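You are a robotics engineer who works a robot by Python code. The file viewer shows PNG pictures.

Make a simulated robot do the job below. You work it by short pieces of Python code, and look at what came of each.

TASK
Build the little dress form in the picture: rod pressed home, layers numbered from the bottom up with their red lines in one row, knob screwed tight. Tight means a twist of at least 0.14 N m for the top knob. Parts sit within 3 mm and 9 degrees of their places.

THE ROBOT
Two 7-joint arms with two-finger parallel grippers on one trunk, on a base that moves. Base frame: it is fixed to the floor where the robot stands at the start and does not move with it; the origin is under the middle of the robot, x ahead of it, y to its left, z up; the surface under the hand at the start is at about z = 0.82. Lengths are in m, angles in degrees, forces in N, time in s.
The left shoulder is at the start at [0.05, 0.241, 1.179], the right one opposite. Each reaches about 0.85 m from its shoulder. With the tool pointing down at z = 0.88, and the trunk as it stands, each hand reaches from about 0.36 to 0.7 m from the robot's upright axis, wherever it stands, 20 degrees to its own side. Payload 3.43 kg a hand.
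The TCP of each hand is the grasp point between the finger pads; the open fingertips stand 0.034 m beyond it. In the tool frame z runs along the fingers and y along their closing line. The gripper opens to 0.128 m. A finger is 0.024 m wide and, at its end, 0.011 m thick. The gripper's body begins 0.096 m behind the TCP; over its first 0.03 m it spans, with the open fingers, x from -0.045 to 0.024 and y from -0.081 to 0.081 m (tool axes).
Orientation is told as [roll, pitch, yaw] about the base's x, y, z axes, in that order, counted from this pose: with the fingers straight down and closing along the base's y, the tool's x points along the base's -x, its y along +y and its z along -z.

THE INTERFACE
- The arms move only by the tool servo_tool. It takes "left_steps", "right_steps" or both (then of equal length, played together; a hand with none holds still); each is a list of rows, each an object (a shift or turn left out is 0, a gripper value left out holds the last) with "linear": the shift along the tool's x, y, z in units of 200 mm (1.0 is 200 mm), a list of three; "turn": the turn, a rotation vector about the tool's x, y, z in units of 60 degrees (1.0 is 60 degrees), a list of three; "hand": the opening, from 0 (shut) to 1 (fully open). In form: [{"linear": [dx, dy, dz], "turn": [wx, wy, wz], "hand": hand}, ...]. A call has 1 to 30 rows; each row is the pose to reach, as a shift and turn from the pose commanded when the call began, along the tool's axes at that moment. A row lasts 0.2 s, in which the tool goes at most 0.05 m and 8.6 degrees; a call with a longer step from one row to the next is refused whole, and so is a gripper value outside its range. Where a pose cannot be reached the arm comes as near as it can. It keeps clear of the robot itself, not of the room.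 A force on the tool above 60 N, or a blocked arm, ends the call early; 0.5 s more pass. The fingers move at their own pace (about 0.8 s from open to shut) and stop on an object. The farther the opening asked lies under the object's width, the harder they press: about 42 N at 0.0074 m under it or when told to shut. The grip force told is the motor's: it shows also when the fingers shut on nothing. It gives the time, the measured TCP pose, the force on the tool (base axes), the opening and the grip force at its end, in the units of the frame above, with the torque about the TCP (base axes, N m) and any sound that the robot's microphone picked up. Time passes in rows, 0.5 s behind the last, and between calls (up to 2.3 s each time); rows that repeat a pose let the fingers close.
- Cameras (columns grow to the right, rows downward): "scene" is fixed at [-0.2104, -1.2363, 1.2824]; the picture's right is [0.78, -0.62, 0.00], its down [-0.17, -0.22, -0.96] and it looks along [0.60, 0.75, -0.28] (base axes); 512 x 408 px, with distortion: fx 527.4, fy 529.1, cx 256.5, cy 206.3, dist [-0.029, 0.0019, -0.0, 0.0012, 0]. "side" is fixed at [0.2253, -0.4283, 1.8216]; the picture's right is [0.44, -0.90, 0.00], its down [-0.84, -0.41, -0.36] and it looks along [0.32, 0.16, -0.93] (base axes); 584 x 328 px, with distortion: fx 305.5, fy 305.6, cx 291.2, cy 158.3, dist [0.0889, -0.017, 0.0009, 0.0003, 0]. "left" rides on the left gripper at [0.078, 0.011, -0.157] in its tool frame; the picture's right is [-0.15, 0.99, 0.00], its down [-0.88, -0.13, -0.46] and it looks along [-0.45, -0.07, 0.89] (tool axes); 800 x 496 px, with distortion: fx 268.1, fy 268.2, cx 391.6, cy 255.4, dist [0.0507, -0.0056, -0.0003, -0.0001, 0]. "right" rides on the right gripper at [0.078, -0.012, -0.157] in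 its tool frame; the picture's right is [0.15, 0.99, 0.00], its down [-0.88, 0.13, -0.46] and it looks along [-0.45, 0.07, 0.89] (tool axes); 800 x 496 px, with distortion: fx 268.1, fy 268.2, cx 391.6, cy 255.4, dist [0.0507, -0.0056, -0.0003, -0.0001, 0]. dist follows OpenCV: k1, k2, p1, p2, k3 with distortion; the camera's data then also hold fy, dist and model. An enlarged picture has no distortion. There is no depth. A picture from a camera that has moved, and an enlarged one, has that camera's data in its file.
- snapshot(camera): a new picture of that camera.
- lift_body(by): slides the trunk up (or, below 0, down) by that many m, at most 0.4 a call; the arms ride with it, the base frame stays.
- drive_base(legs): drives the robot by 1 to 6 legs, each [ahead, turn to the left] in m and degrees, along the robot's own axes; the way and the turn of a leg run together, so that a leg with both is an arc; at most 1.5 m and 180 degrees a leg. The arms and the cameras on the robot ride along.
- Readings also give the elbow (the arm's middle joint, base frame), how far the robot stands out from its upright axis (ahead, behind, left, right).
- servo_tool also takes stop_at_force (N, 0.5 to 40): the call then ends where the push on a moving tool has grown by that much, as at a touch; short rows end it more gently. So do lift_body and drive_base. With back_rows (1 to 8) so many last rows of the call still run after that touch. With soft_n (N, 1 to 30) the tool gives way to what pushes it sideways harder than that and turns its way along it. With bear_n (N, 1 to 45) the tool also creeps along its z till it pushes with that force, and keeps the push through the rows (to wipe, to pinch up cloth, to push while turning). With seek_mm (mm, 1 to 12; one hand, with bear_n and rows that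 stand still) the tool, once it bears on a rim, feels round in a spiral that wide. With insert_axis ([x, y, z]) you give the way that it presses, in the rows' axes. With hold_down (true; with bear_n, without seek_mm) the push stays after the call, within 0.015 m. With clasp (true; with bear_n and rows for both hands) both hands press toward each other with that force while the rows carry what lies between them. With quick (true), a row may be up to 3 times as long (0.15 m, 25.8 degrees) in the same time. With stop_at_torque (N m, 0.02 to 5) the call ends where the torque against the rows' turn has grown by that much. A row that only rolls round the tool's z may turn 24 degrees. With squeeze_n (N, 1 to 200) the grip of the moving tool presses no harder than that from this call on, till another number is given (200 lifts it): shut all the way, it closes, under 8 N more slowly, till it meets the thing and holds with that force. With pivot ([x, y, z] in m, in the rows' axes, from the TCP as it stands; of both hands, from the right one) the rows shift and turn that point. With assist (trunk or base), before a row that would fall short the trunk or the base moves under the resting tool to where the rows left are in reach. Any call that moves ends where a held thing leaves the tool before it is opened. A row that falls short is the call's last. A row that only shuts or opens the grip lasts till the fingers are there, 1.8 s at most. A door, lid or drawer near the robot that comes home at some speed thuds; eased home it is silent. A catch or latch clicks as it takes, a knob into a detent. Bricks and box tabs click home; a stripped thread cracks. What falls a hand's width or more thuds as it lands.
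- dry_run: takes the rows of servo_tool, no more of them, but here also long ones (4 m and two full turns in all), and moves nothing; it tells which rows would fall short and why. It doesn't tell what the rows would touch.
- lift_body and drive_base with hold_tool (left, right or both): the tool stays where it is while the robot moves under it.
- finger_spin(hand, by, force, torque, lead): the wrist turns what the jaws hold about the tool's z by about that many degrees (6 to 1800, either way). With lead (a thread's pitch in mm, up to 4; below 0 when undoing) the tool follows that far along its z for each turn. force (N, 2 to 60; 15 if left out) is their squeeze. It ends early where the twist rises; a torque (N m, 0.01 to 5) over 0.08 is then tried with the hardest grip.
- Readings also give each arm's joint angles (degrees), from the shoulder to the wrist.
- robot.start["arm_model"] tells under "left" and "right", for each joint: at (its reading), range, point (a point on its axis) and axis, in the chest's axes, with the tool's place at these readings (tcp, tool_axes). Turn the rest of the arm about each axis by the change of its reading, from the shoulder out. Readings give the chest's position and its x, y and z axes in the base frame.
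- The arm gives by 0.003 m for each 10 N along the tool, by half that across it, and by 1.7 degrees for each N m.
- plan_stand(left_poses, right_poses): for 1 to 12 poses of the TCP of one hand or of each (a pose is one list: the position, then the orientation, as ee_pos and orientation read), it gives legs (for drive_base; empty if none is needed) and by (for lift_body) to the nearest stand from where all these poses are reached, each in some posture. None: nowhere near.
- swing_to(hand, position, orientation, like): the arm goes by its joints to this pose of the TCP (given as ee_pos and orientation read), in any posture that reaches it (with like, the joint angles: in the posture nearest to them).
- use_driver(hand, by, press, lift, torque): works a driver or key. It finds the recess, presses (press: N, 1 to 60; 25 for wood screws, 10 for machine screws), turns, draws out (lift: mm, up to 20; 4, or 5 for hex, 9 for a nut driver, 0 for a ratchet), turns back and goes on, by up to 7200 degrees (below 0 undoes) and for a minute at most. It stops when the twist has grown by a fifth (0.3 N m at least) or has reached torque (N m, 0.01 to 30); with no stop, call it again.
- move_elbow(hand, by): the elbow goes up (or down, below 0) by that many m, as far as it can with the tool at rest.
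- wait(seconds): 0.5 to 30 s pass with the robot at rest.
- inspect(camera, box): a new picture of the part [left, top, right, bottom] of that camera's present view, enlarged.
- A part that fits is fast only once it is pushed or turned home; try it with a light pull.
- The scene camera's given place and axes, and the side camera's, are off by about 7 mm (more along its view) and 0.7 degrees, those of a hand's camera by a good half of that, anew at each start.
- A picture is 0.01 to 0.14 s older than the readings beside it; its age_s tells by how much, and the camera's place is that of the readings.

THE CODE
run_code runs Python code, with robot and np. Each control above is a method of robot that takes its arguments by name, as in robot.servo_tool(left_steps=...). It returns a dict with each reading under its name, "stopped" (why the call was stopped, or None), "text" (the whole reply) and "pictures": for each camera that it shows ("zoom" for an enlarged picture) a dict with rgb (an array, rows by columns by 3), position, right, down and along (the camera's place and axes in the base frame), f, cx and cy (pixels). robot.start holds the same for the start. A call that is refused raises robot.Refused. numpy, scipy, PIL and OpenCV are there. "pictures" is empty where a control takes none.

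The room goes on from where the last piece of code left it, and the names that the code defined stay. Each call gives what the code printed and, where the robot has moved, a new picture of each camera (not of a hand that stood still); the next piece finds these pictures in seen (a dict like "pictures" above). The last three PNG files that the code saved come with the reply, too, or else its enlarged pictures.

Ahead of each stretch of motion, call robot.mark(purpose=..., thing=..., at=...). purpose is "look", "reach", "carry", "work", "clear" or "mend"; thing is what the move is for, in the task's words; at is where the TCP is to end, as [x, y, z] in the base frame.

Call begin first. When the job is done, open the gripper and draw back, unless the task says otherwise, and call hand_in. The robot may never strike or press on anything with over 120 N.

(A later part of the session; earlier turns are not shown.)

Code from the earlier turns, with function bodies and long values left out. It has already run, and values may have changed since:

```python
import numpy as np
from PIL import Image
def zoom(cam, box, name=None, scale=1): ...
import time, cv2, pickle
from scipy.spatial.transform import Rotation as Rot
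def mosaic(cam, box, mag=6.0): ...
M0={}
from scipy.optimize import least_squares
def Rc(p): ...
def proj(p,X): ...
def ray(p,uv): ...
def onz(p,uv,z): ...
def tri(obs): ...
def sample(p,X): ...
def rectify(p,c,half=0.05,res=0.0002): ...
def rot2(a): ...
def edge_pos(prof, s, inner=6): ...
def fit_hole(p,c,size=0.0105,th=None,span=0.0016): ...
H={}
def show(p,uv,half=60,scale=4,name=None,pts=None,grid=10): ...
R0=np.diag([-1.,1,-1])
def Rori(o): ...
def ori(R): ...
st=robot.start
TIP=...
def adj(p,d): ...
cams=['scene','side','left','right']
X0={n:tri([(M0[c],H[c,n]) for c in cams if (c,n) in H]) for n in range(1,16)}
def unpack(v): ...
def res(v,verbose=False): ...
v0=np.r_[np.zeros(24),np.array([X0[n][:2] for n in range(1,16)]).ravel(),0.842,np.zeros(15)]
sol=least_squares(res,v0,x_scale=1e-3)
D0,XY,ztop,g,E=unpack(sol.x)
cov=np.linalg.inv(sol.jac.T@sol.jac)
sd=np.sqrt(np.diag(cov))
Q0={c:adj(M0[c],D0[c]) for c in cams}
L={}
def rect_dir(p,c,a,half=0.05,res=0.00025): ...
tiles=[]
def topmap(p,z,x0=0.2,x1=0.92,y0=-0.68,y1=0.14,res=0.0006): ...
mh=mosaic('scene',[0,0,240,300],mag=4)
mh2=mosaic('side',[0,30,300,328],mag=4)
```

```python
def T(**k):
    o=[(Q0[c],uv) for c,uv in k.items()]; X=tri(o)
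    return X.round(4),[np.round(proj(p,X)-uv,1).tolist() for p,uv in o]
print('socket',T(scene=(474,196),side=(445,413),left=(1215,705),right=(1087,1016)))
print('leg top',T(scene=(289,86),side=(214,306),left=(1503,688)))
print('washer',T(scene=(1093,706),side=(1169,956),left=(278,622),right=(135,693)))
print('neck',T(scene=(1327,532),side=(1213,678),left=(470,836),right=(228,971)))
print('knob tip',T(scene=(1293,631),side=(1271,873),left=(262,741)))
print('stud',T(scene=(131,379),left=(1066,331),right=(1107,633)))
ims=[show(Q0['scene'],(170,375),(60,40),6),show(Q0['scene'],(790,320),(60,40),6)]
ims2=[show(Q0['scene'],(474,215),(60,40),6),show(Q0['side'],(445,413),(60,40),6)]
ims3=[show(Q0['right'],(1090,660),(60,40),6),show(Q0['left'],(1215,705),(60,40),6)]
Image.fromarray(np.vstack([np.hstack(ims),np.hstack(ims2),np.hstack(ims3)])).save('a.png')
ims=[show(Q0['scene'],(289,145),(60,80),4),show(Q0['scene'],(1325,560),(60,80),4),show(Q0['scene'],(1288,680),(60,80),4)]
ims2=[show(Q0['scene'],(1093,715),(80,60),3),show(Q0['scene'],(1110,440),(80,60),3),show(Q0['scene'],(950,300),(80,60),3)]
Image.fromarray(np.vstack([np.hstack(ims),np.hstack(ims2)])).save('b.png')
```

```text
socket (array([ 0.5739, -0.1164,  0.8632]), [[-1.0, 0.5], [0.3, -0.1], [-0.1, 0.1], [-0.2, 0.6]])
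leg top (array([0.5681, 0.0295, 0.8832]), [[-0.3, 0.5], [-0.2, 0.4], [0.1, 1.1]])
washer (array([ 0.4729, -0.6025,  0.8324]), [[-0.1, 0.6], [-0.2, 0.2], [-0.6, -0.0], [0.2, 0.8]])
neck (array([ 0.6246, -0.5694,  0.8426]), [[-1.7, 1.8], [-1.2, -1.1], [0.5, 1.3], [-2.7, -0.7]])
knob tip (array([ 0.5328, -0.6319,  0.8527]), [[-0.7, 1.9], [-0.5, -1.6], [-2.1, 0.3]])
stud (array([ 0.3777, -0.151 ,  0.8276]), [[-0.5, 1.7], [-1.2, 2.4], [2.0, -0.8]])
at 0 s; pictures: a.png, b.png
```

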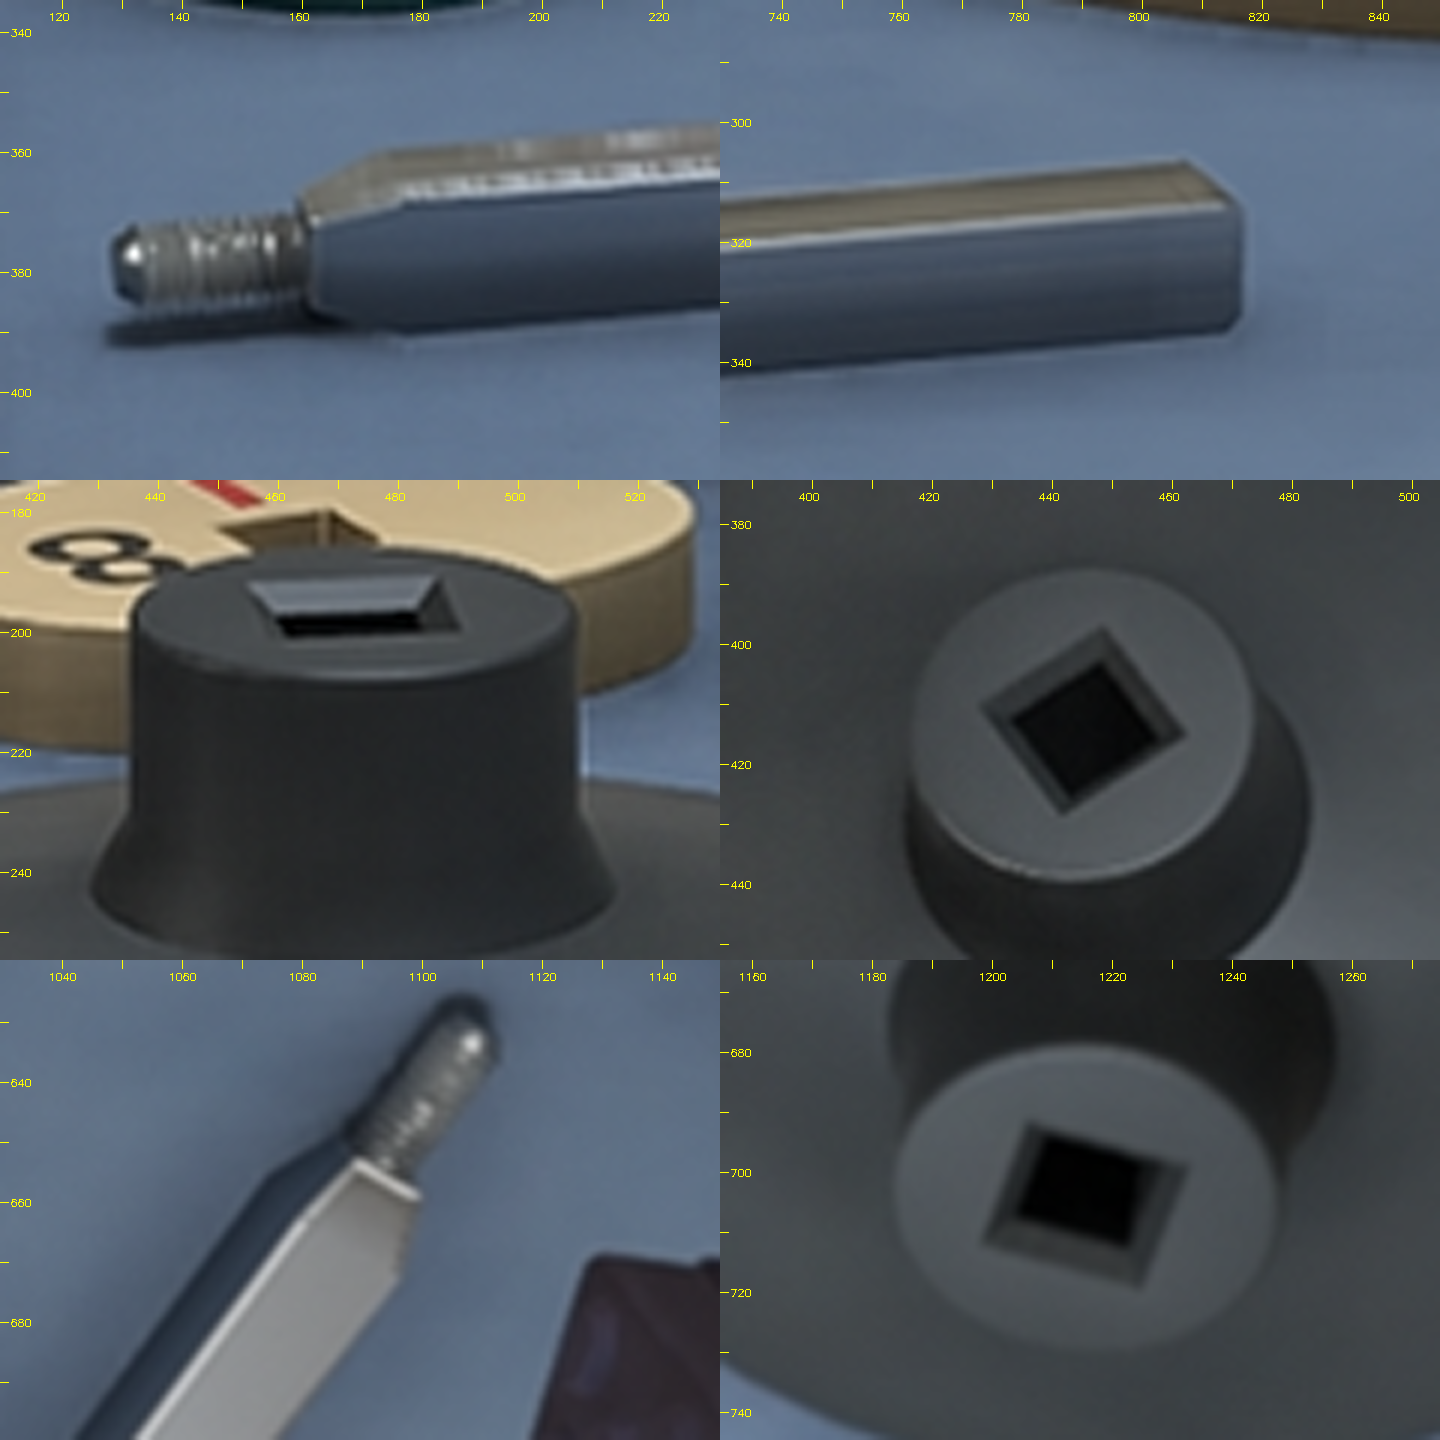

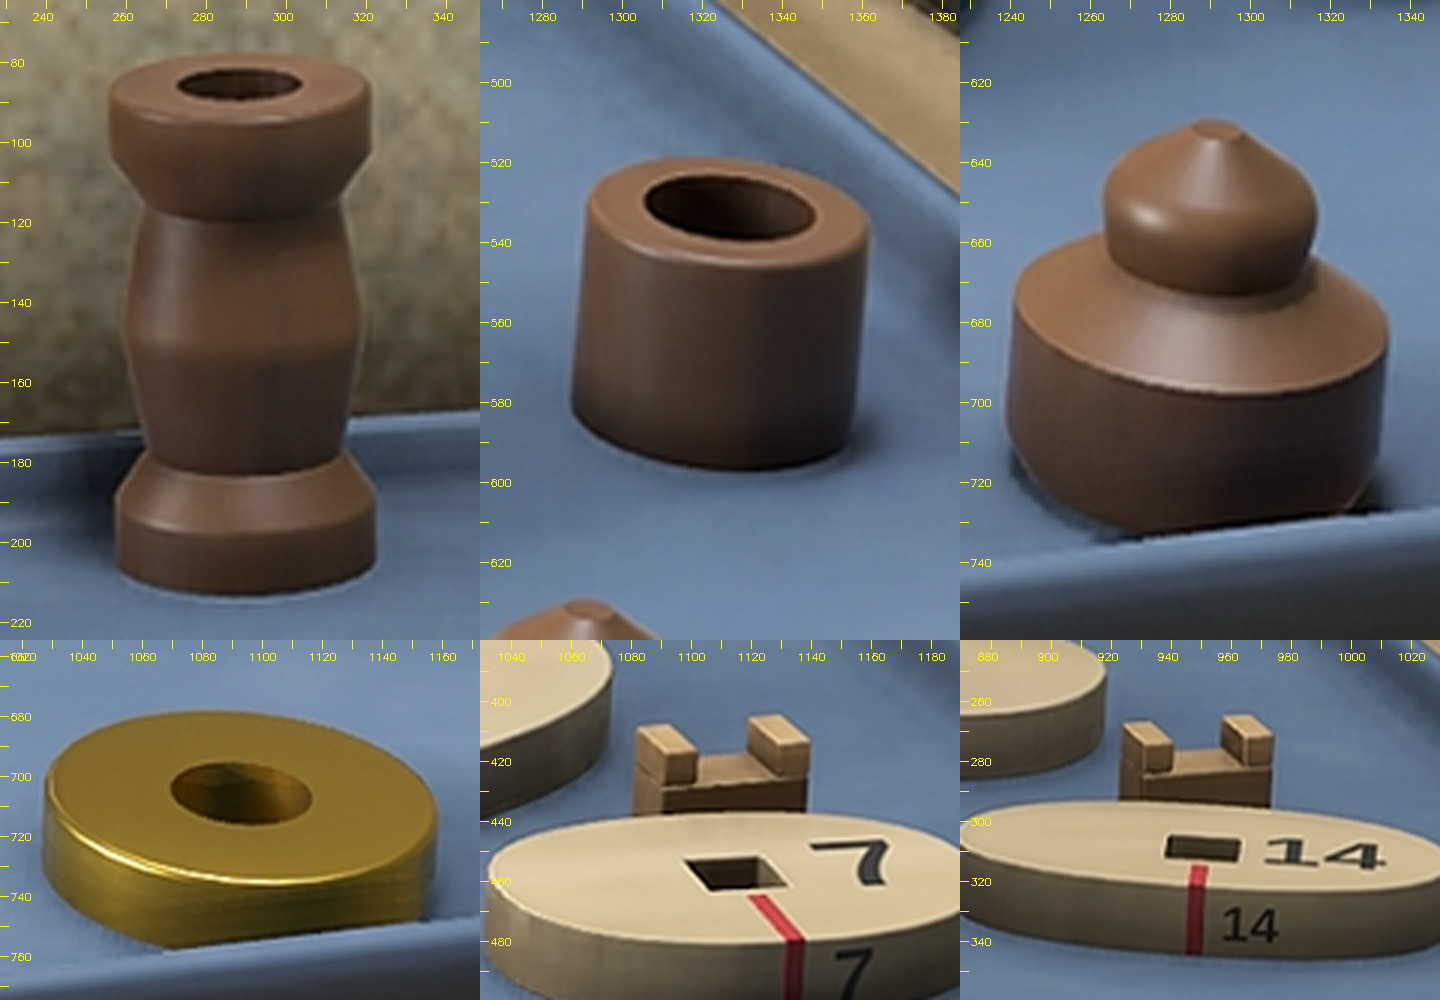

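```python
def zat(p,uv,xy):
    d=ray(p,uv); t=np.dot(np.array(xy)-p['position'][:2],d[:2])/np.dot(d[:2],d[:2]); return p['position'][2]+t*d[2]
S=Q0['scene']
# layer thickness from red line of 14 and 7
a=onz(S,(948.5,321.7),ztop); print('14 bottom',zat(S,(948,345),a[:2]))
ims=[show(S,(1150,605),40,6),show(S,(690,750),40,6),show(S,(665,565),40,6)]
Image.fromarray(np.hstack(ims)).save('a.png')
print('leg bottom',zat(S,(290,203.5),(0.5681,0.0295)))
print('neck bottom',zat(S,(1323,582),(0.6246,-0.5694)))
# socket corners
sc=onz(Q0['side'],[(448.3,397),(462.3,414.8),(441.8,428.5),(427.8,410.5)],0.8632)
sl=onz(Q0['left'],[(1206.2,691.5),(1232.3,698.7),(1224.7,719.7),(1197.7,711.7)],0.8632)
for s in (sc,sl):
    d=np.roll(s,-1,0)-s; print(s.mean(0).round(4),np.degrees(np.arctan2(d[:,1],d[:,0])).round(1),np.linalg.norm(d,axis=1).round(4))
print('rod end top corners',onz(S,[(807.5,306.5),(816,313.5)],0.8327).round(4), 'taper start',onz(S,[(172,360.5),(177,368)],0.8327).round(4))
print('cradle',T(scene=(1129,408),side=(1021,530)),T(scene=(1092,412),side=(997,548)),T(scene=(965,268),side=(808,322)),T(scene=(932,270),side=(786,337)))
for cam,nm in (('side','b.png'),('right','c.png')):
    g=np.arange(-0.17,0.17,0.0002); h=np.arange(-0.02,0.02,0.0002); a=np.radians(-21.2)
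    e1=np.array([np.cos(a),np.sin(a),0]); e2=np.array([-np.sin(a),np.cos(a),0]); c=np.array([0.516,-0.205,0.8327])
    ims=[sample(Q0[k],c+g[None,:,None]*e1-h[:,None,None]*e2) for k in ('side','right','left','scene')]
Image.fromarray(np.vstack(ims).astype(np.uint8)).save('b.png')
```

```text
14 bottom 0.8237126821577652
leg bottom 0.8239343576148764
neck bottom 0.8240509346781768
[ 0.574  -0.1163  0.8632] [-117.1  153.    62.9  -27.2] [0.0142 0.0143 0.0142 0.0143]
[ 0.5742 -0.1163  0.8632] [  62.   -26.7 -119.6  150.3] [0.0139 0.0146 0.0146 0.0142]
rod end top corners [[ 0.6563 -0.2533  0.8327]
 [ 0.6532 -0.2625  0.8327]] taper start [[ 0.3966 -0.1522  0.8327]
 [ 0.3938 -0.1611  0.8327]]
cradle (array([ 0.6595, -0.4414,  0.843 ]), [[0.5, -0.1], [-0.3, 0.2]]) (array([ 0.6449, -0.434 ,  0.8419]), [[-2.5, 0.7], [1.6, -0.9]]) (array([ 0.7285, -0.2768,  0.843 ]), [[0.3, -0.1], [-0.2, 0.1]]) (array([ 0.7144, -0.2695,  0.8426]), [[-1.2, 0.3], [0.8, -0.4]])
at 0 s; pictures: a.png, b.png
```

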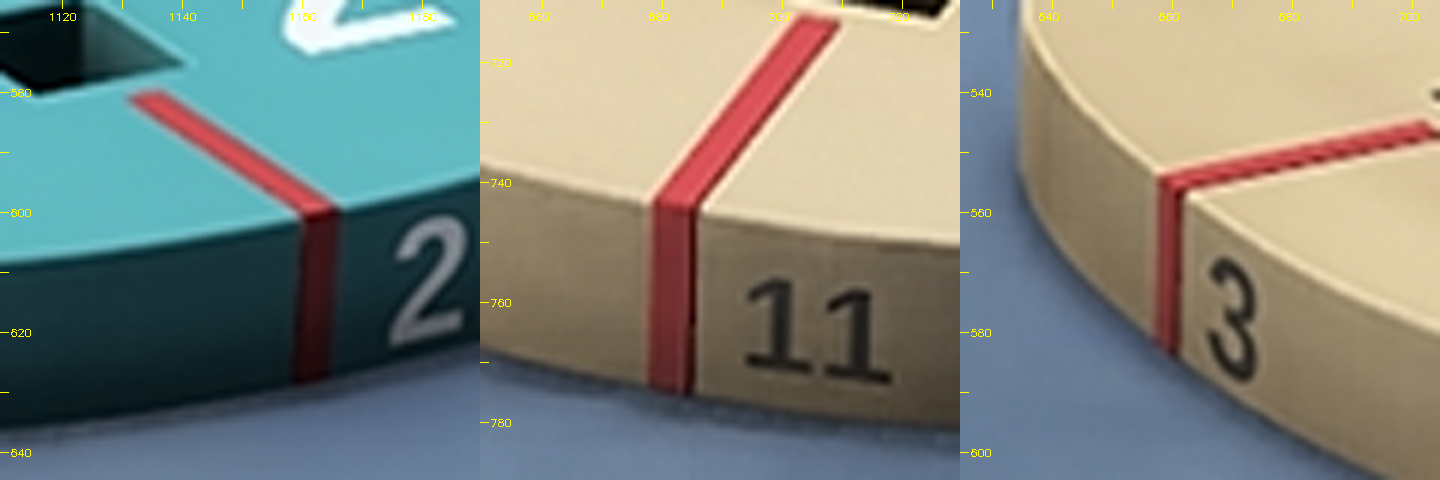

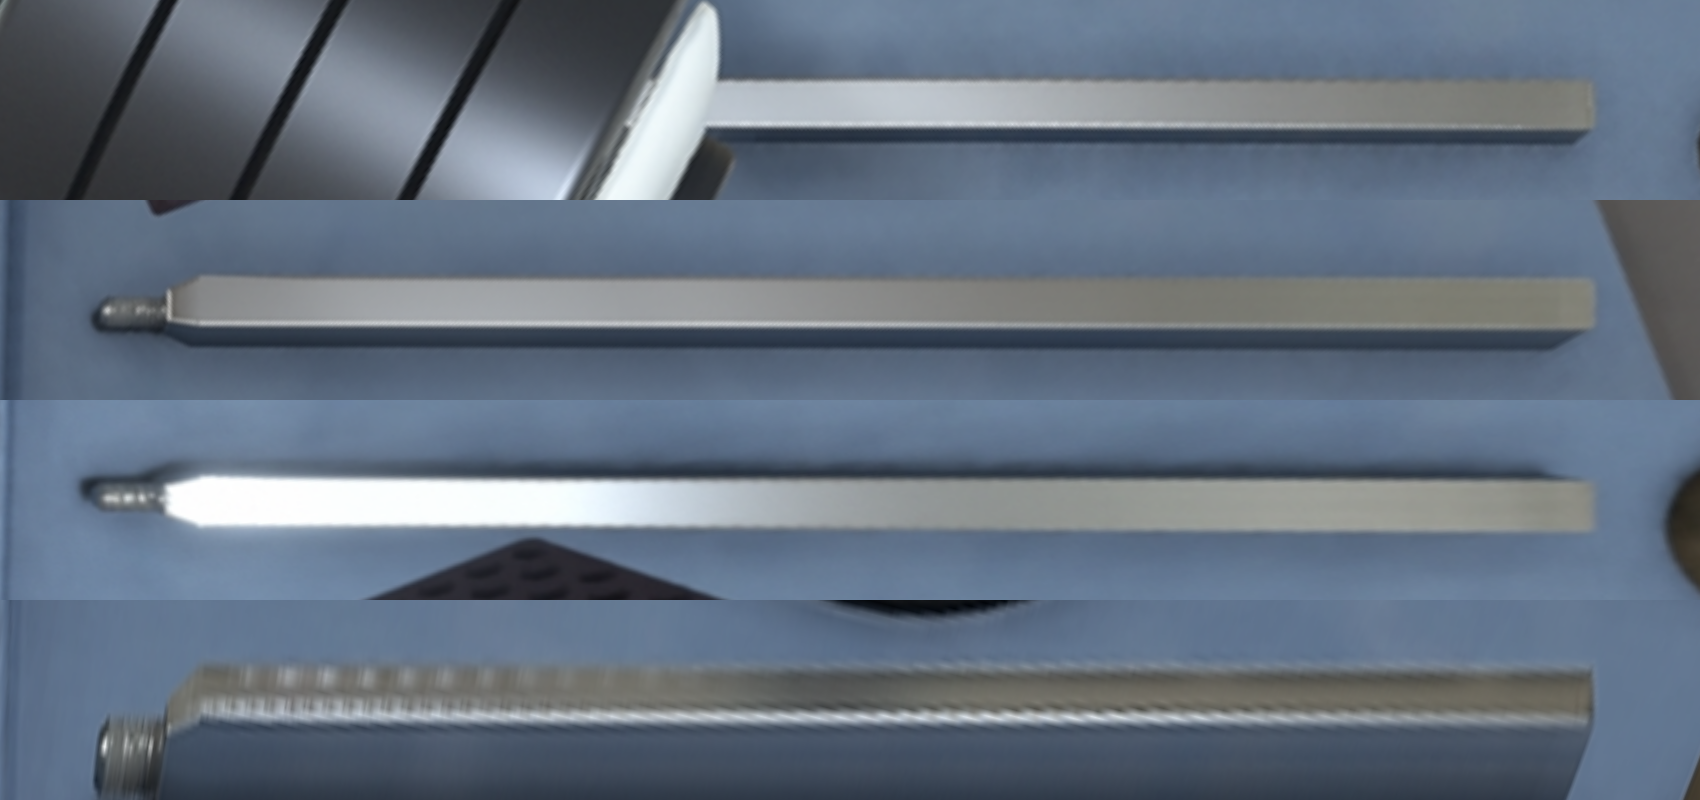

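```python
AM=st['arm_model']
def fk(h,q,frames=False):
    m=AM[h]; R=np.eye(3); t=np.zeros(3); pts=[]; axs=[]
    for i in range(7):
        a=np.array(m['axis'][i]); a=a/np.linalg.norm(a); p=np.array(m['point'][i])
        pts.append(R@p+t); axs.append(R@a)
        Ri=Rot.from_rotvec(a*np.radians(q[i]-m['at'][i])).as_matrix()
        t=R@(p-Ri@p)+t; R=R@Ri
    Rt=np.array(m['tool_axes']).T; u,s_,vt=np.linalg.svd(Rt); Rt=u@vt
    P=R@np.array(m['tcp'])+t
    return (P,R@Rt,np.array(pts),np.array(axs)) if frames else (P,R@Rt)
for h in ('left','right'):
    P,R,pts,axs=fk(h,[0]*7,True); print(h,P.round(3),pts.round(3),axs.round(2),R.round(2))
def rows_to(P0,R0_,poses,hand=None):
    rows=[]
    for k,(P,R) in enumerate(poses):
        r={'linear':(R0_.T@(P-P0)/0.2).tolist(),'turn':(Rot.from_matrix(R0_.T@R).as_rotvec()/np.radians(60)).tolist()}
        if hand is not None and hand[k] is not None: r['hand']=float(hand[k])
        rows.append(r)
    return rows
P0=np.array(st['right_ee_pos']); Rr=Rori(st['right_orientation'])
r=robot.dry_run(right_steps=rows_to(P0,Rr,[(np.array([0.574,-0.116,1.18]),Rori([0,0,-27])),(np.array([0.72,-0.194,0.86]),Rori([0,0,33]))]))
print(r)
r=robot.plan_stand(right_poses=[[0.574,-0.116,1.18,0,0,-27],[0.72,-0.194,0.86,0,0,33],[0.28,-0.49,0.86,0,0,50],[0.53,-0.63,0.86,0,0,0]],left_poses=[[0.795,-0.1,0.86,0,0,0],[0.574,-0.116,1.18,0,0,-27]])
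print(r)
```

```text
left [ 0.05   0.241 -0.846] [[ 0.05   0.177  0.   ]
 [ 0.05   0.241  0.   ]
 [ 0.05   0.241 -0.093]
 [ 0.07   0.241 -0.31 ]
 [ 0.05   0.241 -0.406]
 [ 0.05   0.241 -0.61 ]
 [ 0.05   0.241 -0.665]] [[ 0. -1.  0.]
 [ 1.  0.  0.]
 [-0. -0.  1.]
 [ 0. -1. -0.]
 [-0. -0.  1.]
 [ 0. -1. -0.]
 [-0. -0.  1.]] [[-1. -0.  0.]
 [-0.  1.  0.]
 [-0.  0. -1.]]
right [ 0.05  -0.241 -0.846] [[ 0.05  -0.177  0.   ]
 [ 0.05  -0.241  0.   ]
 [ 0.05  -0.241 -0.093]
 [ 0.07  -0.241 -0.31 ]
 [ 0.05  -0.241 -0.406]
 [ 0.05  -0.241 -0.61 ]
 [ 0.05  -0.241 -0.665]] [[ 0. -1.  0.]
 [-1.  0. -0.]
 [ 0.  0. -1.]
 [ 0. -1. -0.]
 [ 0.  0. -1.]
 [-0. -1. -0.]
 [ 0.  0. -1.]] [[-1.  0.  0.]
 [ 0.  1.  0.]
 [-0.  0. -1.]]
{'stopped': None, 'text': 'right hand would fall short: row 1, 2 (row 1: joint 2 at its end (1 is at the shoulder); short by 0.119 m and 10.0 degrees; no clear posture reaches the last pose from here; it does with the base 0.2 m ahead and 0.0 to the left; with assist the robot looks for a place from which the rows are in reach)', 'right hand would fall short': 'row 1, 2 (row 1: joint 2 at its end (1 is at the shoulder); short by 0.119 m and 10.0 degrees; no clear posture reaches the last pose from here; it does with the base 0.2 m ahead and 0.0 to the left; with assist the robot looks for a place from which the rows are in reach)', 'pictures': {}}
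{'stopped': None, 'text': 'legs: None\nby: None', 'legs': None, 'by': None, 'pictures': {}}
at 0 s; pictures: scene, side
```

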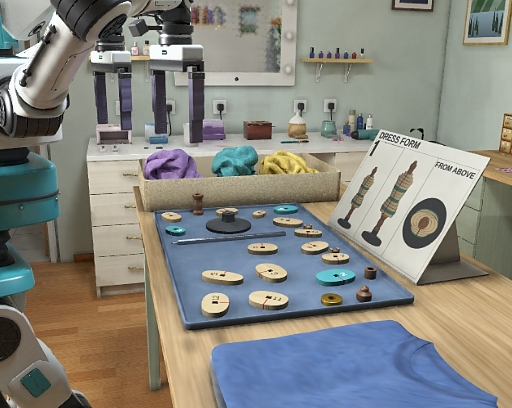

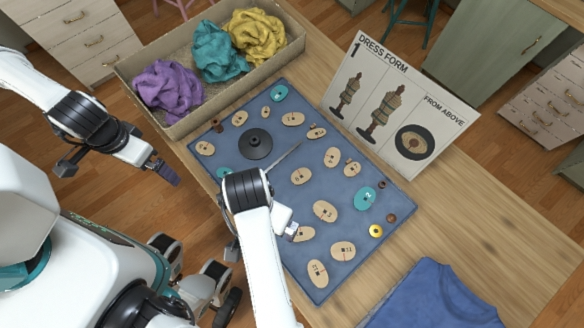

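```python
def Rx(a): a=np.radians(a); return np.array([[1,0,0],[0,np.cos(a),-np.sin(a)],[0,np.sin(a),np.cos(a)]])
def Ry(a): a=np.radians(a); return np.array([[np.cos(a),0,np.sin(a)],[0,1,0],[-np.sin(a),0,np.cos(a)]])
def Rz(a): a=np.radians(a); return np.array([[np.cos(a),-np.sin(a),0],[np.sin(a),np.cos(a),0],[0,0,1]])
def wrap(a): return (np.asarray(a)+180)%360-180
LIM=np.array(AM['left']['range']); MY=np.diag([1.,-1,1]); SH=np.array([0.05,0.241,0])
SW=np.radians(np.arange(-30,181,5.))
def ik_all(h,P,R,base):
    # base=(x,y,heading,chest z). returns q (nsw,2,7), elbow (world), wrist
    Rb=Rz(base[2]); o=np.array([base[0],base[1],base[3]])
    Pc=Rb.T@(P-o); Rt=Rb.T@R
    if h=='right': Pc=MY@Pc; Rt=MY@Rt@MY
    W=Pc-0.236*Rt[:,2]; w=W-SH; d=np.linalg.norm(w)
    u=np.array([0.02,0,-0.31]); f=np.array([-0.02,0,-0.30]); lu,lf=np.linalg.norm(u),np.linalg.norm(f)
    c=(d*d-lu*lu-lf*lf)/(2*lu*lf)
    if c>1: return None
    q4=np.degrees(np.arccos(max(c,-1))+np.arctan(0.02/0.31)+np.arctan(0.02/0.30))
    w0=u+Ry(-q4)@f; a0=w0/np.linalg.norm(w0); b0=u-a0*(u@a0); b0/=np.linalg.norm(b0); B0=np.stack([a0,b0,np.cross(a0,b0)],1)
    a=w/d; dn=np.array([0,0,-1.]); dn=dn-a*(dn@a); dn/=np.linalg.norm(dn); out=np.cross(a,dn)
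    b=np.cos(SW)[:,None]*dn+np.sin(SW)[:,None]*out
    B=np.stack([np.tile(a,(len(SW),1)),b,np.cross(a,b)],2); Ru=B@B0.T
    e=Rot.from_matrix(Ru).as_euler('YXZ',degrees=True)
    qa=np.stack([-e[:,0],e[:,1],e[:,2]],1); qb=np.stack([wrap(-e[:,0]+180),180-e[:,1],wrap(e[:,2]+180)],1); qb[:,1]=wrap(qb[:,1])
    Rw=np.transpose(Ru@Ry(-q4),(0,2,1))@Rt@R0.T
    e=Rot.from_matrix(Rw).as_euler('ZYZ',degrees=True)
    wa=np.stack([wrap(e[:,0]+180),e[:,1],wrap(e[:,2]+180)],1); wb=np.stack([e[:,0],-e[:,1],e[:,2]],1)
    q=np.stack([np.concatenate([s,np.full((len(SW),1),q4),ww],1) for s in (qa,qb) for ww in (wa,wb)],1)
    El=SH+Ru@u
    if h=='right': El=El@MY; W=MY@W
    return q,El@Rb.T+o,Rb@W+o
for h in ('left','right'):
    q,El,W=ik_all(h,np.array(st[h+'_ee_pos']),Rori(st[h+'_orientation']),(0,0,0,1.179))
    k=np.unravel_index(np.abs(q-np.array(st[h+'_joint angles'])).sum(-1).argmin(),q.shape[:2]); print(h,np.degrees(SW[k[0]]),k,q[k].round(1),El[k[0]].round(3))
def margin(q): 
    m=np.minimum(q-LIM[:,0],LIM[:,1]-q); m[...,3]=np.minimum(LIM[3,1]-q[...,3],(q[...,3]-22)); return m.min(-1)
def Rtool(psi,t,s=1): return Rz(psi)@Ry(-t)@R0@(np.eye(3) if s>0 else Rz(180))
FOOT=np.array([0.5741,-0.1163,0.8632]); TRAY=0.8234
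for n in L:
    ths=[fit_hole(Q0[cam],L[n]['c'])[1] for cam in cams if (cam,n) in H]
    th=np.angle(np.mean(np.exp(4j*np.array(ths))))/4
    L[n]['yaw']=np.degrees(L[n]['head'])+((np.degrees(th-L[n]['head'])+45)%90-45)
print({n:round(L[n]['yaw'],1) for n in L})
```

```text
left 100.0 (np.int64(26), np.int64(0)) [115.4  11.5 -77.8 103.7 -61.3  99.5 -82.5] [0.326 0.284 1.315]
right 105.00000000000001 (np.int64(27), np.int64(2)) [  -3.5  119.7   32.7  120.1  -50.    96.4 -137.8] [ 0.077 -0.505  1.341]
{1: np.float64(34.4), 2: np.float64(-101.9), 3: np.float64(170.5), 4: np.float64(96.3), 5: np.float64(-0.4), 6: np.float64(-170.5), 7: np.float64(-117.6), 8: np.float64(82.1), 9: np.float64(56.2), 10: np.float64(77.0), 11: np.float64(-148.6), 12: np.float64(-37.5), 13: np.float64(35.0), 14: np.float64(-137.1), 15: np.float64(-68.5)}
at 0 s; pictures: none, as the robot has not moved
```

```python
def segdist(A,B,C,D,n=12):
    t=np.linspace(0,1,n); P=A[...,None,:]+(B-A)[...,None,:]*t[:,None]
    v=D-C; s=np.clip(((P-C)@v)/(v@v),0,1); return np.linalg.norm(P-(C+s[...,None]*v),axis=-1).min(-1)
RODA=np.array([0.5741,-0.1163,0.86]); RODB=np.array([0.5741,-0.1163,1.131])
def score(h,P,R,base,rod=True,full=False):
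    r=ik_all(h,P,R,base)
    if r is None: return -99
    q,El,W=r; m=margin(q[:,[0,2]]).max(1)
    Ec=(El-np.array([base[0],base[1],0]))@Rz(base[2]); ey=Ec[:,1]*(1 if h=='left' else -1)
    ok=(El[:,2]>0.97)&((ey>0.24)|(Ec[:,0]>0.25))&(np.degrees(SW)<125)
    if rod: ok&=segdist(El,np.tile(W,(len(El),1)),RODA,RODB)>0.09
    m=np.where(ok,m,-50)
    return m if full else np.sort(m)[-4]
def tcp_for(c,R,zlow):
    # c: hole axis xy; lowest finger corner at zlow; pad middle over the hole axis at part mid height
    t=np.arccos(-R[2,2]); hz=R[:2,2]/max(np.linalg.norm(R[:2,2]),1e-9)
    dz=0.034*np.cos(t)+0.012*np.sin(t); dxy=0.034*np.sin(t)-0.012*np.cos(t) if t>0.02 else 0
    dxy+=min(0.012*np.cos(t),0.004) if t>0.02 else 0
    return np.r_[np.array(c[:2])-hz*dxy,zlow+dz]
nvec=np.array([np.cos(np.radians(-21.4)),np.sin(np.radians(-21.4))]); lvec=np.array([-nvec[1],nvec[0]])
from functools import lru_cache
def evalbase(base,verbose=False,t=30):
    pl={}
    for h in ('left','right'):
        for j in range(4):
            R=Rtool(-27.1+90*j,t)
            pl[h,j,'top']=score(h,tcp_for(FOOT,R,1.145),R,base,False)
            pl[h,j,'low']=score(h,tcp_for(FOOT,R,0.935),R,base,False)
    pk={}
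    for n in L:
        for h in ('left','right'):
            for k in range(4):
                if n in (7,14) and k%2: continue
                R=Rtool(L[n]['yaw']+90*k,t); P=tcp_for(L[n]['c'],R,TRAY+0.002)
                pk[n,h,k]=min(score(h,P,R,base),score(h,P+[0,0,0.08],R,base))
    out={}
    for red in range(4):
        best={}
        for (n,h,k),v in pk.items():
            j=(red+k)%4; s=min(v,pl[h,j,'top'],pl[h,j,'low'])
            if n not in best or s>best[n][0]: best[n]=(round(float(s)),h[0],k)
        out[red]=best
    if verbose: print({k:round(float(v)) for k,v in pl.items()})
    return out,pk,pl
t0=time.time()
for n0 in (0.10,0.15,0.19):
  for l0 in (-0.05,0.03,0.1):
    for hd in (-21.4,-10):
        b=n0*nvec+l0*lvec; base=(b[0],b[1],hd,1.22)
        o,pk,pl=evalbase(base)
        print(n0,l0,hd,[sorted(v[0] for v in o[r].values())[:4] for r in range(4)])
print(time.time()-t0)
```

```text
0.1 -0.05 -21.4 [[-99, -99, -50, 3], [-99, -99, -6, 3], [-99, -99, -12, -12], [-99, -50, -12, -8]]
0.1 -0.05 -10 [[-99, -99, -99, 1], [-99, -99, -5, 1], [-50, -50, -5, 10], [-99, -99, -5, 1]]
0.1 0.03 -21.4 [[-99, -99, -99, 11], [-99, -99, -8, 10], [-99, -99, -50, -15], [-99, -50, -15, 11]]
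0.1 0.03 -10 [[-6, -6, -3, 6], [-14, -6, -3, 6], [-50, -6, -6, 4], [-50, -14, -6, 6]]
0.1 0.1 -21.4 [[-99, -99, -12, 6], [-99, -12, -9, 7], [-99, -50, -50, -12], [-99, -99, -12, 4]]
0.1 0.1 -10 [[-1, -1, 10, 10], [-12, -6, 10, 11], [-50, -6, -1, -1], [-50, -12, -1, 6]]
0.15 -0.05 -21.4 [[-99, -99, -5, 3], [-99, -99, 1, 1], [-50, -5, 6, 6], [-50, -5, 1, 1]]
0.15 -0.05 -10 [[-4, -1, 3, 10], [-99, -6, -1, -1], [-12, -6, -4, 4], [-50, -12, -1, -1]]
0.15 0.03 -21.4 [[-8, -8, -3, -1], [-17, -3, 4, 4], [-8, -5, 10, 11], [-17, -5, 4, 4]]
0.15 0.03 -10 [[5, 5, 5, 9], [-14, -8, -2, -2], [-15, -8, 5, 5], [-15, -14, -2, -2]]
0.15 0.1 -21.4 [[-1, -1, 8, 11], [-12, 0, 11, 11], [-7, -1, -1, 11], [-12, -7, 8, 11]]
0.15 0.1 -10 [[5, 6, 6, 6], [-11, -9, 5, 6], [5, 5, 8, 9], [-11, -11, 5, 6]]
0.19 -0.05 -21.4 [[-5, -5, -1, 1], [-5, -2, -2, 0], [0, 0, 0, 1], [-8, -2, -2, -2]]
0.19 -0.05 -10 [[4, 6, 6, 6], [-99, -7, 3, 7], [-6, 6, 6, 7], [-50, -6, 7, 7]]
0.19 0.03 -21.4 [[1, 3, 3, 3], [-14, -3, 3, 3], [3, 7, 7, 8], [-9, -3, -3, 0]]
0.19 0.03 -10 [[3, 5, 8, 8], [-13, -6, 5, 5], [6, 8, 8, 8], [-13, -6, 5, 5]]
0.19 0.1 -21.4 [[4, 5, 5, 5], [-12, 5, 5, 5], [5, 5, 7, 10], [-12, 0, 5, 5]]
0.19 0.1 -10 [[0, 9, 9, 9], [-10, 0, 0, 3], [3, 9, 9, 9], [-9, 0, 0, 3]]
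3.283179998397827
at 0 s; pictures: none, as the robot has not moved
```

```python
ZSEAT={n:0.9322+0.011*(n-1) for n in L}
def evalbase2(base,ts=(10,20,30,40,50)):
    pl={};pk={}
    for t in ts:
      for s in (1,-1):
        for h in ('left','right'):
            for j in range(4):
                R=Rtool(-27.1+90*j,t,s)
                pl[h,j,t,s]=min(score(h,tcp_for(FOOT,R,1.142),R,base,False),score(h,tcp_for(FOOT,R,1.0),R,base,False))
            for n in L:
                if n<9 and (t<30 or s<0): continue
                for k in range(4):
                    if n in (7,14) and k%2: continue
                    R=Rtool(L[n]['yaw']+90*k,t,s); P=tcp_for(L[n]['c'],R,TRAY+0.002)
                    pk[n,h,k,t,s]=min(score(h,P,R,base),score(h,P+[0,0,0.08],R,base))
    out={}
    for red in range(4):
        best={n:[] for n in L}
        for (n,h,k,t,s),v in pk.items():
            j=(red+k)%4; sc=min(v,pl[h,j,t,s]); best[n].append((round(float(sc)),h[0],k,t,s))
        out[red]={n:sorted(v,reverse=True) for n,v in best.items()}
    return out,pk,pl
RES={}
for n0 in (0.10,0.14,0.17):
  for l0 in (-0.03,0.03,0.09):
    for hd in (-21.4,-10):
      for z in (1.18,1.22):
        b=n0*nvec+l0*lvec; base=(b[0],b[1],hd,z)
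        o,pk,pl=evalbase2(base); RES[n0,l0,hd,z]=(o,pk,pl)
        print(n0,l0,hd,z,[sorted(v[0][0] for v in o[r].values())[:4] for r in range(4)])
```

```text
0.1 -0.03 -21.4 1.18 [[-99, -99, -50, 11], [-99, -99, 9, 9], [-99, -20, 0, 5], [0, 2, 4, 6]]
0.1 -0.03 -21.4 1.22 [[-99, -99, -50, 10], [-99, -99, 10, 10], [-99, -99, -17, 5], [-99, -8, 3, 5]]
0.1 -0.03 -10 1.18 [[-99, -99, 3, 11], [-99, -2, 4, 7], [-18, -2, 1, 12], [-99, -99, -8, 5]]
0.1 -0.03 -10 1.22 [[-99, -99, 9, 13], [-99, 3, 8, 9], [-16, -4, 6, 14], [-99, -7, -5, 4]]
0.1 0.03 -21.4 1.18 [[-99, -99, -99, 11], [-99, -99, 13, 16], [-99, -99, -23, 4], [-99, -50, 4, 11]]
0.1 0.03 -21.4 1.22 [[-99, -99, -99, 13], [-99, -99, 17, 18], [-99, -99, -21, 0], [-99, -50, -1, 11]]
0.1 0.03 -10 1.18 [[-99, 7, 8, 9], [1, 3, 4, 11], [-17, -4, 0, 12], [-99, -99, -9, 9]]
0.1 0.03 -10 1.22 [[-6, -3, 12, 13], [-3, 5, 7, 12], [-6, -6, 4, 5], [-50, -14, -6, 10]]
0.1 0.09 -21.4 1.18 [[-99, -99, -3, 17], [-99, -3, 14, 17], [-99, -99, -18, -5], [-99, -99, -9, 12]]
0.1 0.09 -21.4 1.22 [[-99, -12, 0, 16], [-99, -4, 13, 16], [-99, -19, -12, -1], [-99, -12, -3, 6]]
0.1 0.09 -10 1.18 [[-7, 8, 10, 13], [1, 2, 10, 12], [-50, -8, -7, -7], [-50, -16, -7, 10]]
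0.1 0.09 -10 1.22 [[-1, 9, 11, 13], [6, 7, 9, 14], [-17, -1, -1, 3], [-50, -12, -1, 9]]
0.14 -0.03 -21.4 1.18 [[-99, -5, -4, -2], [-99, -99, 5, 9], [-22, 9, 10, 10], [2, 5, 7, 9]]
0.14 -0.03 -21.4 1.22 [[-99, -5, -4, -4], [-99, -5, 8, 8], [-22, 10, 10, 10], [4, 4, 8, 10]]
0.14 -0.03 -10 1.18 [[8, 9, 9, 9], [-3, -2, 0, 4], [-22, 3, 9, 9], [-5, -3, -2, 3]]
0.14 -0.03 -10 1.22 [[11, 11, 11, 11], [-3, 1, 4, 6], [-2, 1, 11, 11], [-9, -2, -1, 1]]
0.14 0.03 -21.4 1.18 [[-50, -4, 2, 6], [-4, 0, 9, 10], [-26, 12, 12, 14], [-7, 7, 10, 10]]
0.14 0.03 -21.4 1.22 [[-99, -50, 3, 11], [-99, 5, 11, 12], [-23, 4, 15, 15], [-5, 10, 10, 11]]
0.14 0.03 -10 1.18 [[9, 9, 9, 9], [4, 5, 9, 9], [-4, -2, 6, 9], [-18, -7, 2, 6]]
0.14 0.03 -10 1.22 [[12, 12, 12, 12], [3, 7, 10, 12], [0, 3, 8, 9], [-13, -2, 3, 3]]
0.14 0.09 -21.4 1.18 [[-10, 8, 9, 10], [2, 9, 11, 14], [-10, -10, 14, 15], [-16, 6, 9, 14]]
0.14 0.09 -21.4 1.22 [[-3, 0, 11, 11], [0, 6, 15, 16], [-3, -3, 8, 16], [-12, 8, 11, 14]]
0.14 0.09 -10 1.18 [[8, 10, 10, 14], [9, 10, 10, 10], [0, 0, 10, 10], [-16, -16, 6, 10]]
0.14 0.09 -10 1.22 [[12, 13, 13, 13], [7, 11, 11, 13], [-2, 5, 13, 13], [-11, -5, 5, 10]]
0.17 -0.03 -21.4 1.18 [[-7, 3, 5, 7], [-4, -2, 2, 2], [1, 3, 10, 10], [-11, -1, 2, 6]]
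0.17 -0.03 -21.4 1.22 [[-3, 0, 7, 8], [-4, 0, 3, 3], [-23, 5, 9, 9], [-21, 0, 3, 5]]
0.17 -0.03 -10 1.18 [[5, 6, 6, 6], [1, 3, 3, 5], [-1, 3, 5, 6], [-5, 3, 3, 6]]
0.17 -0.03 -10 1.22 [[9, 9, 9, 9], [3, 3, 5, 8], [5, 5, 9, 9], [-4, 3, 5, 9]]
0.17 0.03 -21.4 1.18 [[-2, 8, 8, 9], [1, 5, 5, 8], [-8, 8, 9, 10], [-13, 5, 8, 10]]
0.17 0.03 -21.4 1.22 [[-1, 9, 10, 10], [0, 6, 8, 10], [-1, 10, 10, 13], [-14, 4, 10, 11]]
0.17 0.03 -10 1.18 [[6, 6, 6, 6], [-1, 4, 6, 6], [3, 3, 6, 6], [-17, -1, 3, 5]]
0.17 0.03 -10 1.22 [[6, 8, 9, 9], [2, 6, 7, 8], [8, 8, 8, 8], [-13, 2, 8, 9]]
0.17 0.09 -21.4 1.18 [[7, 8, 10, 11], [8, 9, 10, 11], [-3, 11, 11, 14], [-16, 10, 11, 11]]
0.17 0.09 -21.4 1.22 [[4, 7, 9, 13], [11, 11, 12, 13], [2, 6, 14, 14], [-12, 12, 12, 13]]
0.17 0.09 -10 1.18 [[7, 7, 7, 9], [5, 6, 6, 7], [4, 7, 7, 7], [-9, 4, 5, 7]]
0.17 0.09 -10 1.22 [[10, 10, 10, 10], [7, 9, 9, 10], [9, 10, 10, 10], [-11, 8, 9, 10]]
at 0 s; pictures: none, as the robot has not moved
```

```python
for key in [(0.14,0.03,-10,1.22),(0.14,0.09,-10,1.22)]:
    o,pk,pl=RES[key]; print(key)
    for red in (0,1):
        print(' RED',-27.1+90*red)
        for n in L: print('  ',n,[x for x in o[red][n] if x[4]>0][:6])
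    for t in (10,20,30,40,50): print(t,{(h[0],round(-27.1+90*j)):round(float(pl[h,j,t,1])) for h in ('left','right') for j in range(4)})
```

```text
', 3, 40, 1), (-50, 'r', 3, 30, 1), (-50, 'r', 3, 20, 1), (-50, 'l', 3, 50, 1)]
   11 [(17, 'r', 0, 10, 1), (16, 'r', 0, 20, 1), (15, 'r', 2, 10, 1), (10, 'r', 2, 20, 1), (10, 'r', 0, 30, 1), (6, 'r', 3, 10, 1)]
   12 [(14, 'r', 2, 10, 1), (10, 'r', 2, 20, 1), (9, 'r', 1, 50, 1), (4, 'r', 3, 10, 1), (3, 'r', 2, 30, 1), (3, 'r', 1, 40, 1)]
   13 [(10, 'r', 2, 20, 1), (9, 'r', 2, 10, 1), (9, 'r', 1, 50, 1), (6, 'r', 0, 40, 1), (3, 'r', 2, 30, 1), (3, 'r', 1, 40, 1)]
   14 [(12, 'r', 2, 10, 1), (12, 'r', 0, 10, 1), (10, 'r', 2, 20, 1), (3, 'r', 2, 30, 1), (-6, 'r', 2, 40, 1), (-99, 'r', 2, 50, 1)]
   15 [(14, 'l', 3, 10, 1), (13, 'l', 0, 30, 1), (12, 'l', 0, 50, 1), (11, 'l', 0, 40, 1), (10, 'l', 0, 20, 1), (7, 'l', 2, 10, 1)]
 RED 62.9
   1 [(12, 'l', 3, 50, 1), (9, 'r', 0, 50, 1), (3, 'r', 0, 40, 1), (-2, 'r', 0, 30, 1), (-50, 'r', 3, 50, 1), (-50, 'r', 3, 40, 1)]
   2 [(7, 'r', 0, 50, 1), (3, 'r', 1, 30, 1), (3, 'r', 0, 40, 1), (-2, 'r', 0, 30, 1), (-6, 'r', 1, 40, 1), (-13, 'r', 2, 30, 1)]
   3 [(12, 'r', 3, 30, 1), (6, 'r', 3, 40, 1), (3, 'r', 1, 30, 1), (3, 'r', 0, 40, 1), (-1, 'r', 3, 50, 1), (-2, 'r', 0, 30, 1)]
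   4 [(12, 'r', 3, 30, 1), (6, 'r', 3, 40, 1), (-1, 'r', 3, 50, 1), (-2, 'r', 0, 30, 1), (-11, 'r', 0, 40, 1), (-13, 'r', 2, 30, 1)]
   5 [(27, 'l', 2, 30, 1), (25, 'l', 2, 40, 1), (19, 'l', 2, 50, 1), (12, 'l', 3, 50, 1), (8, 'l', 3, 40, 1), (7, 'l', 3, 30, 1)]
   6 [(12, 'r', 3, 30, 1), (11, 'l', 2, 30, 1), (10, 'l', 3, 30, 1), (6, 'r', 3, 40, 1), (3, 'r', 1, 30, 1), (2, 'l', 3, 40, 1)]
   7 [(3, 'r', 0, 40, 1), (-2, 'r', 0, 30, 1), (-13, 'r', 2, 30, 1), (-21, 'r', 2, 40, 1), (-99, 'r', 2, 50, 1), (-99, 'r', 0, 50, 1)]
   8 [(43, 'l', 2, 50, 1), (39, 'l', 2, 40, 1), (34, 'l', 2, 30, 1), (25, 'l', 3, 30, 1), (13, 'l', 3, 40, 1), (12, 'r', 3, 30, 1)]
   9 [(17, 'r', 3, 10, 1), (16, 'r', 3, 20, 1), (15, 'r', 1, 10, 1), (12, 'r', 3, 30, 1), (10, 'r', 1, 20, 1), (9, 'r', 0, 50, 1)]
   10 [(26, 'l', 3, 30, 1), (24, 'l', 3, 20, 1), (-50, 'r', 3, 50, 1), (-50, 'r', 3, 40, 1), (-50, 'r', 3, 30, 1), (-50, 'r', 3, 20, 1)]
   11 [(17, 'r', 3, 10, 1), (16, 'r', 3, 20, 1), (15, 'r', 1, 10, 1), (12, 'r', 3, 30, 1), (9, 'r', 1, 20, 1), (6, 'r', 3, 40, 1)]
   12 [(10, 'r', 1, 20, 1), (10, 'r', 1, 10, 1), (6, 'r', 2, 10, 1), (5, 'r', 3, 40, 1), (5, 'r', 3, 30, 1), (4, 'r', 3, 20, 1)]
   13 [(12, 'r', 1, 10, 1), (10, 'r', 1, 20, 1), (9, 'r', 0, 50, 1), (6, 'r', 2, 10, 1), (3, 'r', 1, 30, 1), (3, 'r', 0, 40, 1)]
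   14 [(6, 'r', 2, 10, 1), (-4, 'r', 2, 20, 1), (-4, 'r', 0, 10, 1), (-13, 'r', 2, 30, 1), (-21, 'r', 2, 40, 1), (-99, 'r', 2, 50, 1)]
   15 [(14, 'l', 3, 10, 1), (7, 'l', 2, 10, 1), (7, 'l', 0, 10, 1), (0, 'l', 0, 20, 1), (-4, 'r', 2, 20, 1), (-8, 'l', 0, 30, 1)]
10 {('l', -27): 23, ('l', 63): 8, ('l', 153): 8, ('l', 243): 25, ('r', -27): 17, ('r', 63): -4, ('r', 153): 15, ('r', 243): 6}
20 {('l', -27): 28, ('l', 63): 0, ('l', 153): -2, ('l', 243): 33, ('r', -27): 16, ('r', 63): -5, ('r', 153): 10, ('r', 243): -4}
30 {('l', -27): 26, ('l', 63): -8, ('l', 153): -99, ('l', 243): 37, ('r', -27): 12, ('r', 63): -2, ('r', 153): 3, ('r', 243): -13}
40 {('l', -27): 18, ('l', 63): -14, ('l', 153): -99, ('l', 243): 39, ('r', -27): 6, ('r', 63): 3, ('r', 153): -6, ('r', 243): -21}
50 {('l', -27): 12, ('l', 63): -20, ('l', 153): -99, ('l', 243): 43, ('r', -27): -1, ('r', 63): 9, ('r', 153): -99, ('r', 243): -99}
(0.14, 0.09, -10, 1.22)
 RED -27.1
   1 [(17, 'l', 3, 50, 1), (7, 'r', 0, 40, 1), (6, 'r', 0, 30, 1), (0, 'r', 0, 50, 1), (-50, 'r', 3, 50, 1), (-50, 'r', 3, 40, 1)]
   2 [(13, 'r', 0, 30, 1), (11, 'r', 1, 50, 1), (11, 'r', 1, 40, 1), (7, 'r', 0, 40, 1), (5, 'r', 2, 30, 1), (3, 'r', 1, 30, 1)]
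   3 [(12, 'r', 0, 30, 1), (9, 'r', 1, 40, 1), (5, 'r', 2, 30, 1), (4, 'r', 0, 40, 1), (3, 'r', 1, 30, 1), (0, 'r', 1, 50, 1)]
   4 [(13, 'r', 0, 30, 1), (5, 'r', 2, 30, 1), (-3, 'r', 2, 40, 1), (-11, 'r', 3, 30, 1), (-20, 'r', 3, 40, 1), (-27, 'r', 3, 50, 1)]
   5 [(17, 'r', 1, 50, 1), (13, 'r', 0, 30, 1), (11, 'r', 1, 40, 1), (8, 'l', 3, 50, 1), (7, 'r', 0, 40, 1), (7, 'l', 0, 30, 1)]
   6 [(19, 'l', 0, 50, 1), (5, 'r', 1, 40, 1), (3, 'r', 1, 30, 1), (1, 'l', 3, 30, 1), (-3, 'r', 1, 50, 1), (-7, 'r', 2, 30, 1)]
   7 [(13, 'r', 0, 30, 1), (7, 'r', 0, 40, 1), (5, 'r', 2, 30, 1), (0, 'r', 0, 50, 1), (-3, 'r', 2, 40, 1), (-12, 'r', 2, 50, 1)]
   8 [(27, 'l', 3, 30, 1), (17, 'l', 3, 40, 1), (6, 'l', 3, 50, 1), (0, 'r', 0, 50, 1), (-5, 'r', 2, 30, 1), (-10, 'l', 1, 30, 1)]
   9 [(17, 'r', 0, 20, 1), (16, 'r', 2, 10, 1), (13, 'r', 0, 30, 1), (13, 'r', 0, 10, 1), (11, 'r', 2, 20, 1), (11, 'r', 1, 40, 1)]
   10 [(23, 'l', 3, 30, 1), (15, 'l', 3, 20, 1), (-50, 'r', 3, 50, 1), (-50, 'r', 3, 40, 1), (-50, 'r', 3, 30, 1), (-50, 'r', 3, 20, 1)]
   11 [(19, 'r', 0, 10, 1), (17, 'r', 0, 20, 1), (16, 'r', 2, 10, 1), (11, 'r', 2, 20, 1), (10, 'r', 0, 30, 1), (8, 'r', 3, 10, 1)]
   12 [(16, 'r', 2, 10, 1), (15, 'r', 1, 50, 1), (11, 'r', 2, 20, 1), (11, 'r', 1, 40, 1), (8, 'r', 3, 10, 1), (8, 'r', 0, 10, 1)]
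   13 [(11, 'r', 2, 20, 1), (11, 'r', 2, 10, 1), (11, 'r', 1, 40, 1), (11, 'r', 0, 30, 1), (10, 'r', 1, 50, 1), (8, 'r', 0, 20, 1)]
   14 [(19, 'r', 0, 10, 1), (14, 'r', 2, 10, 1), (11, 'r', 2, 20, 1), (5, 'r', 2, 30, 1), (-3, 'r', 2, 40, 1), (-6, 'r', 0, 20, 1)]
   15 [(13, 'l', 0, 50, 1), (11, 'r', 2, 20, 1), (10, 'l', 0, 40, 1), (5, 'r', 2, 30, 1), (5, 'l', 0, 20, 1), (5, 'l', 0, 10, 1)]
 RED 62.9
   1 [(17, 'l', 3, 50, 1), (13, 'r', 0, 50, 1), (8, 'r', 0, 40, 1), (3, 'r', 0, 30, 1), (-50, 'r', 3, 50, 1), (-50, 'r', 3, 40, 1)]
   2 [(11, 'r', 0, 50, 1), (11, 'r', 0, 40, 1), (5, 'r', 1, 30, 1), (3, 'r', 0, 30, 1), (-3, 'r', 1, 40, 1), (-11, 'r', 2, 30, 1)]
   3 [(13, 'r', 3, 30, 1), (7, 'r', 3, 40, 1), (5, 'r', 1, 30, 1), (4, 'r', 0, 40, 1), (3, 'r', 0, 30, 1), (0, 'r', 3, 50, 1)]
   4 [(13, 'r', 3, 30, 1), (7, 'r', 3, 40, 1), (3, 'r', 0, 30, 1), (0, 'r', 3, 50, 1), (-11, 'r', 2, 30, 1), (-20, 'r', 2, 40, 1)]
   5 [(31, 'l', 2, 30, 1), (28, 'l', 2, 40, 1), (23, 'l', 2, 50, 1), (10, 'r', 0, 40, 1), (8, 'l', 3, 50, 1), (6, 'l', 3, 40, 1)]
   6 [(13, 'r', 3, 30, 1), (7, 'r', 3, 40, 1), (5, 'r', 1, 30, 1), (4, 'l', 2, 30, 1), (1, 'l', 3, 30, 1), (0, 'r', 3, 50, 1)]
   7 [(11, 'r', 0, 40, 1), (9, 'r', 0, 50, 1), (3, 'r', 0, 30, 1), (-11, 'r', 2, 30, 1), (-20, 'r', 2, 40, 1), (-27, 'r', 2, 50, 1)]
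   8 [(44, 'l', 2, 50, 1), (36, 'l', 2, 40, 1), (27, 'l', 3, 30, 1), (27, 'l', 2, 30, 1), (17, 'r', 0, 50, 1), (17, 'l', 3, 40, 1)]
   9 [(19, 'r', 3, 10, 1), (17, 'r', 0, 50, 1), (16, 'r', 3, 20, 1), (16, 'r', 1, 10, 1), (11, 'r', 1, 20, 1), (11, 'r', 0, 40, 1)]
   10 [(23, 'l', 3, 30, 1), (15, 'l', 3, 20, 1), (-50, 'r', 3, 50, 1), (-50, 'r', 3, 40, 1), (-50, 'r', 3, 30, 1), (-50, 'r', 3, 20, 1)]
   11 [(19, 'r', 3, 10, 1), (17, 'r', 3, 20, 1), (16, 'r', 1, 10, 1), (13, 'r', 3, 30, 1), (11, 'r', 1, 20, 1), (8, 'r', 2, 10, 1)]
   12 [(16, 'r', 1, 10, 1), (11, 'r', 3, 10, 1), (11, 'r', 1, 20, 1), (9, 'r', 3, 20, 1), (8, 'r', 3, 30, 1), (8, 'r', 2, 10, 1)]
   13 [(17, 'r', 0, 50, 1), (16, 'r', 1, 10, 1), (11, 'r', 1, 20, 1), (11, 'r', 0, 40, 1), (8, 'r', 2, 10, 1), (5, 'r', 1, 30, 1)]
   14 [(8, 'r', 2, 10, 1), (-2, 'r', 2, 20, 1), (-6, 'r', 0, 20, 1), (-6, 'r', 0, 10, 1), (-11, 'r', 2, 30, 1), (-20, 'r', 2, 40, 1)]
   15 [(5, 'l', 0, 10, 1), (3, 'l', 3, 10, 1), (-2, 'r', 2, 20, 1), (-2, 'r', 0, 50, 1), (-2, 'l', 0, 20, 1), (-6, 'r', 0, 40, 1)]
10 {('l', -27): 22, ('l', 63): 7, ('l', 153): 7, ('l', 243): 24, ('r', -27): 19, ('r', 63): -6, ('r', 153): 16, ('r', 243): 8}
20 {('l', -27): 26, ('l', 63): -2, ('l', 153): -5, ('l', 243): 29, ('r', -27): 17, ('r', 63): -2, ('r', 153): 11, ('r', 243): -2}
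30 {('l', -27): 27, ('l', 63): -9, ('l', 153): -99, ('l', 243): 35, ('r', -27): 13, ('r', 63): 3, ('r', 153): 5, ('r', 243): -11}
40 {('l', -27): 25, ('l', 63): -14, ('l', 153): -99, ('l', 243): 39, ('r', -27): 7, ('r', 63): 11, ('r', 153): -3, ('r', 243): -20}
50 {('l', -27): 19, ('l', 63): -99, ('l', 153): -99, ('l', 243): 44, ('r', -27): 0, ('r', 63): 17, ('r', 153): -12, ('r', 243): -27}
at 0 s; pictures: none, as the robot has not moved
```

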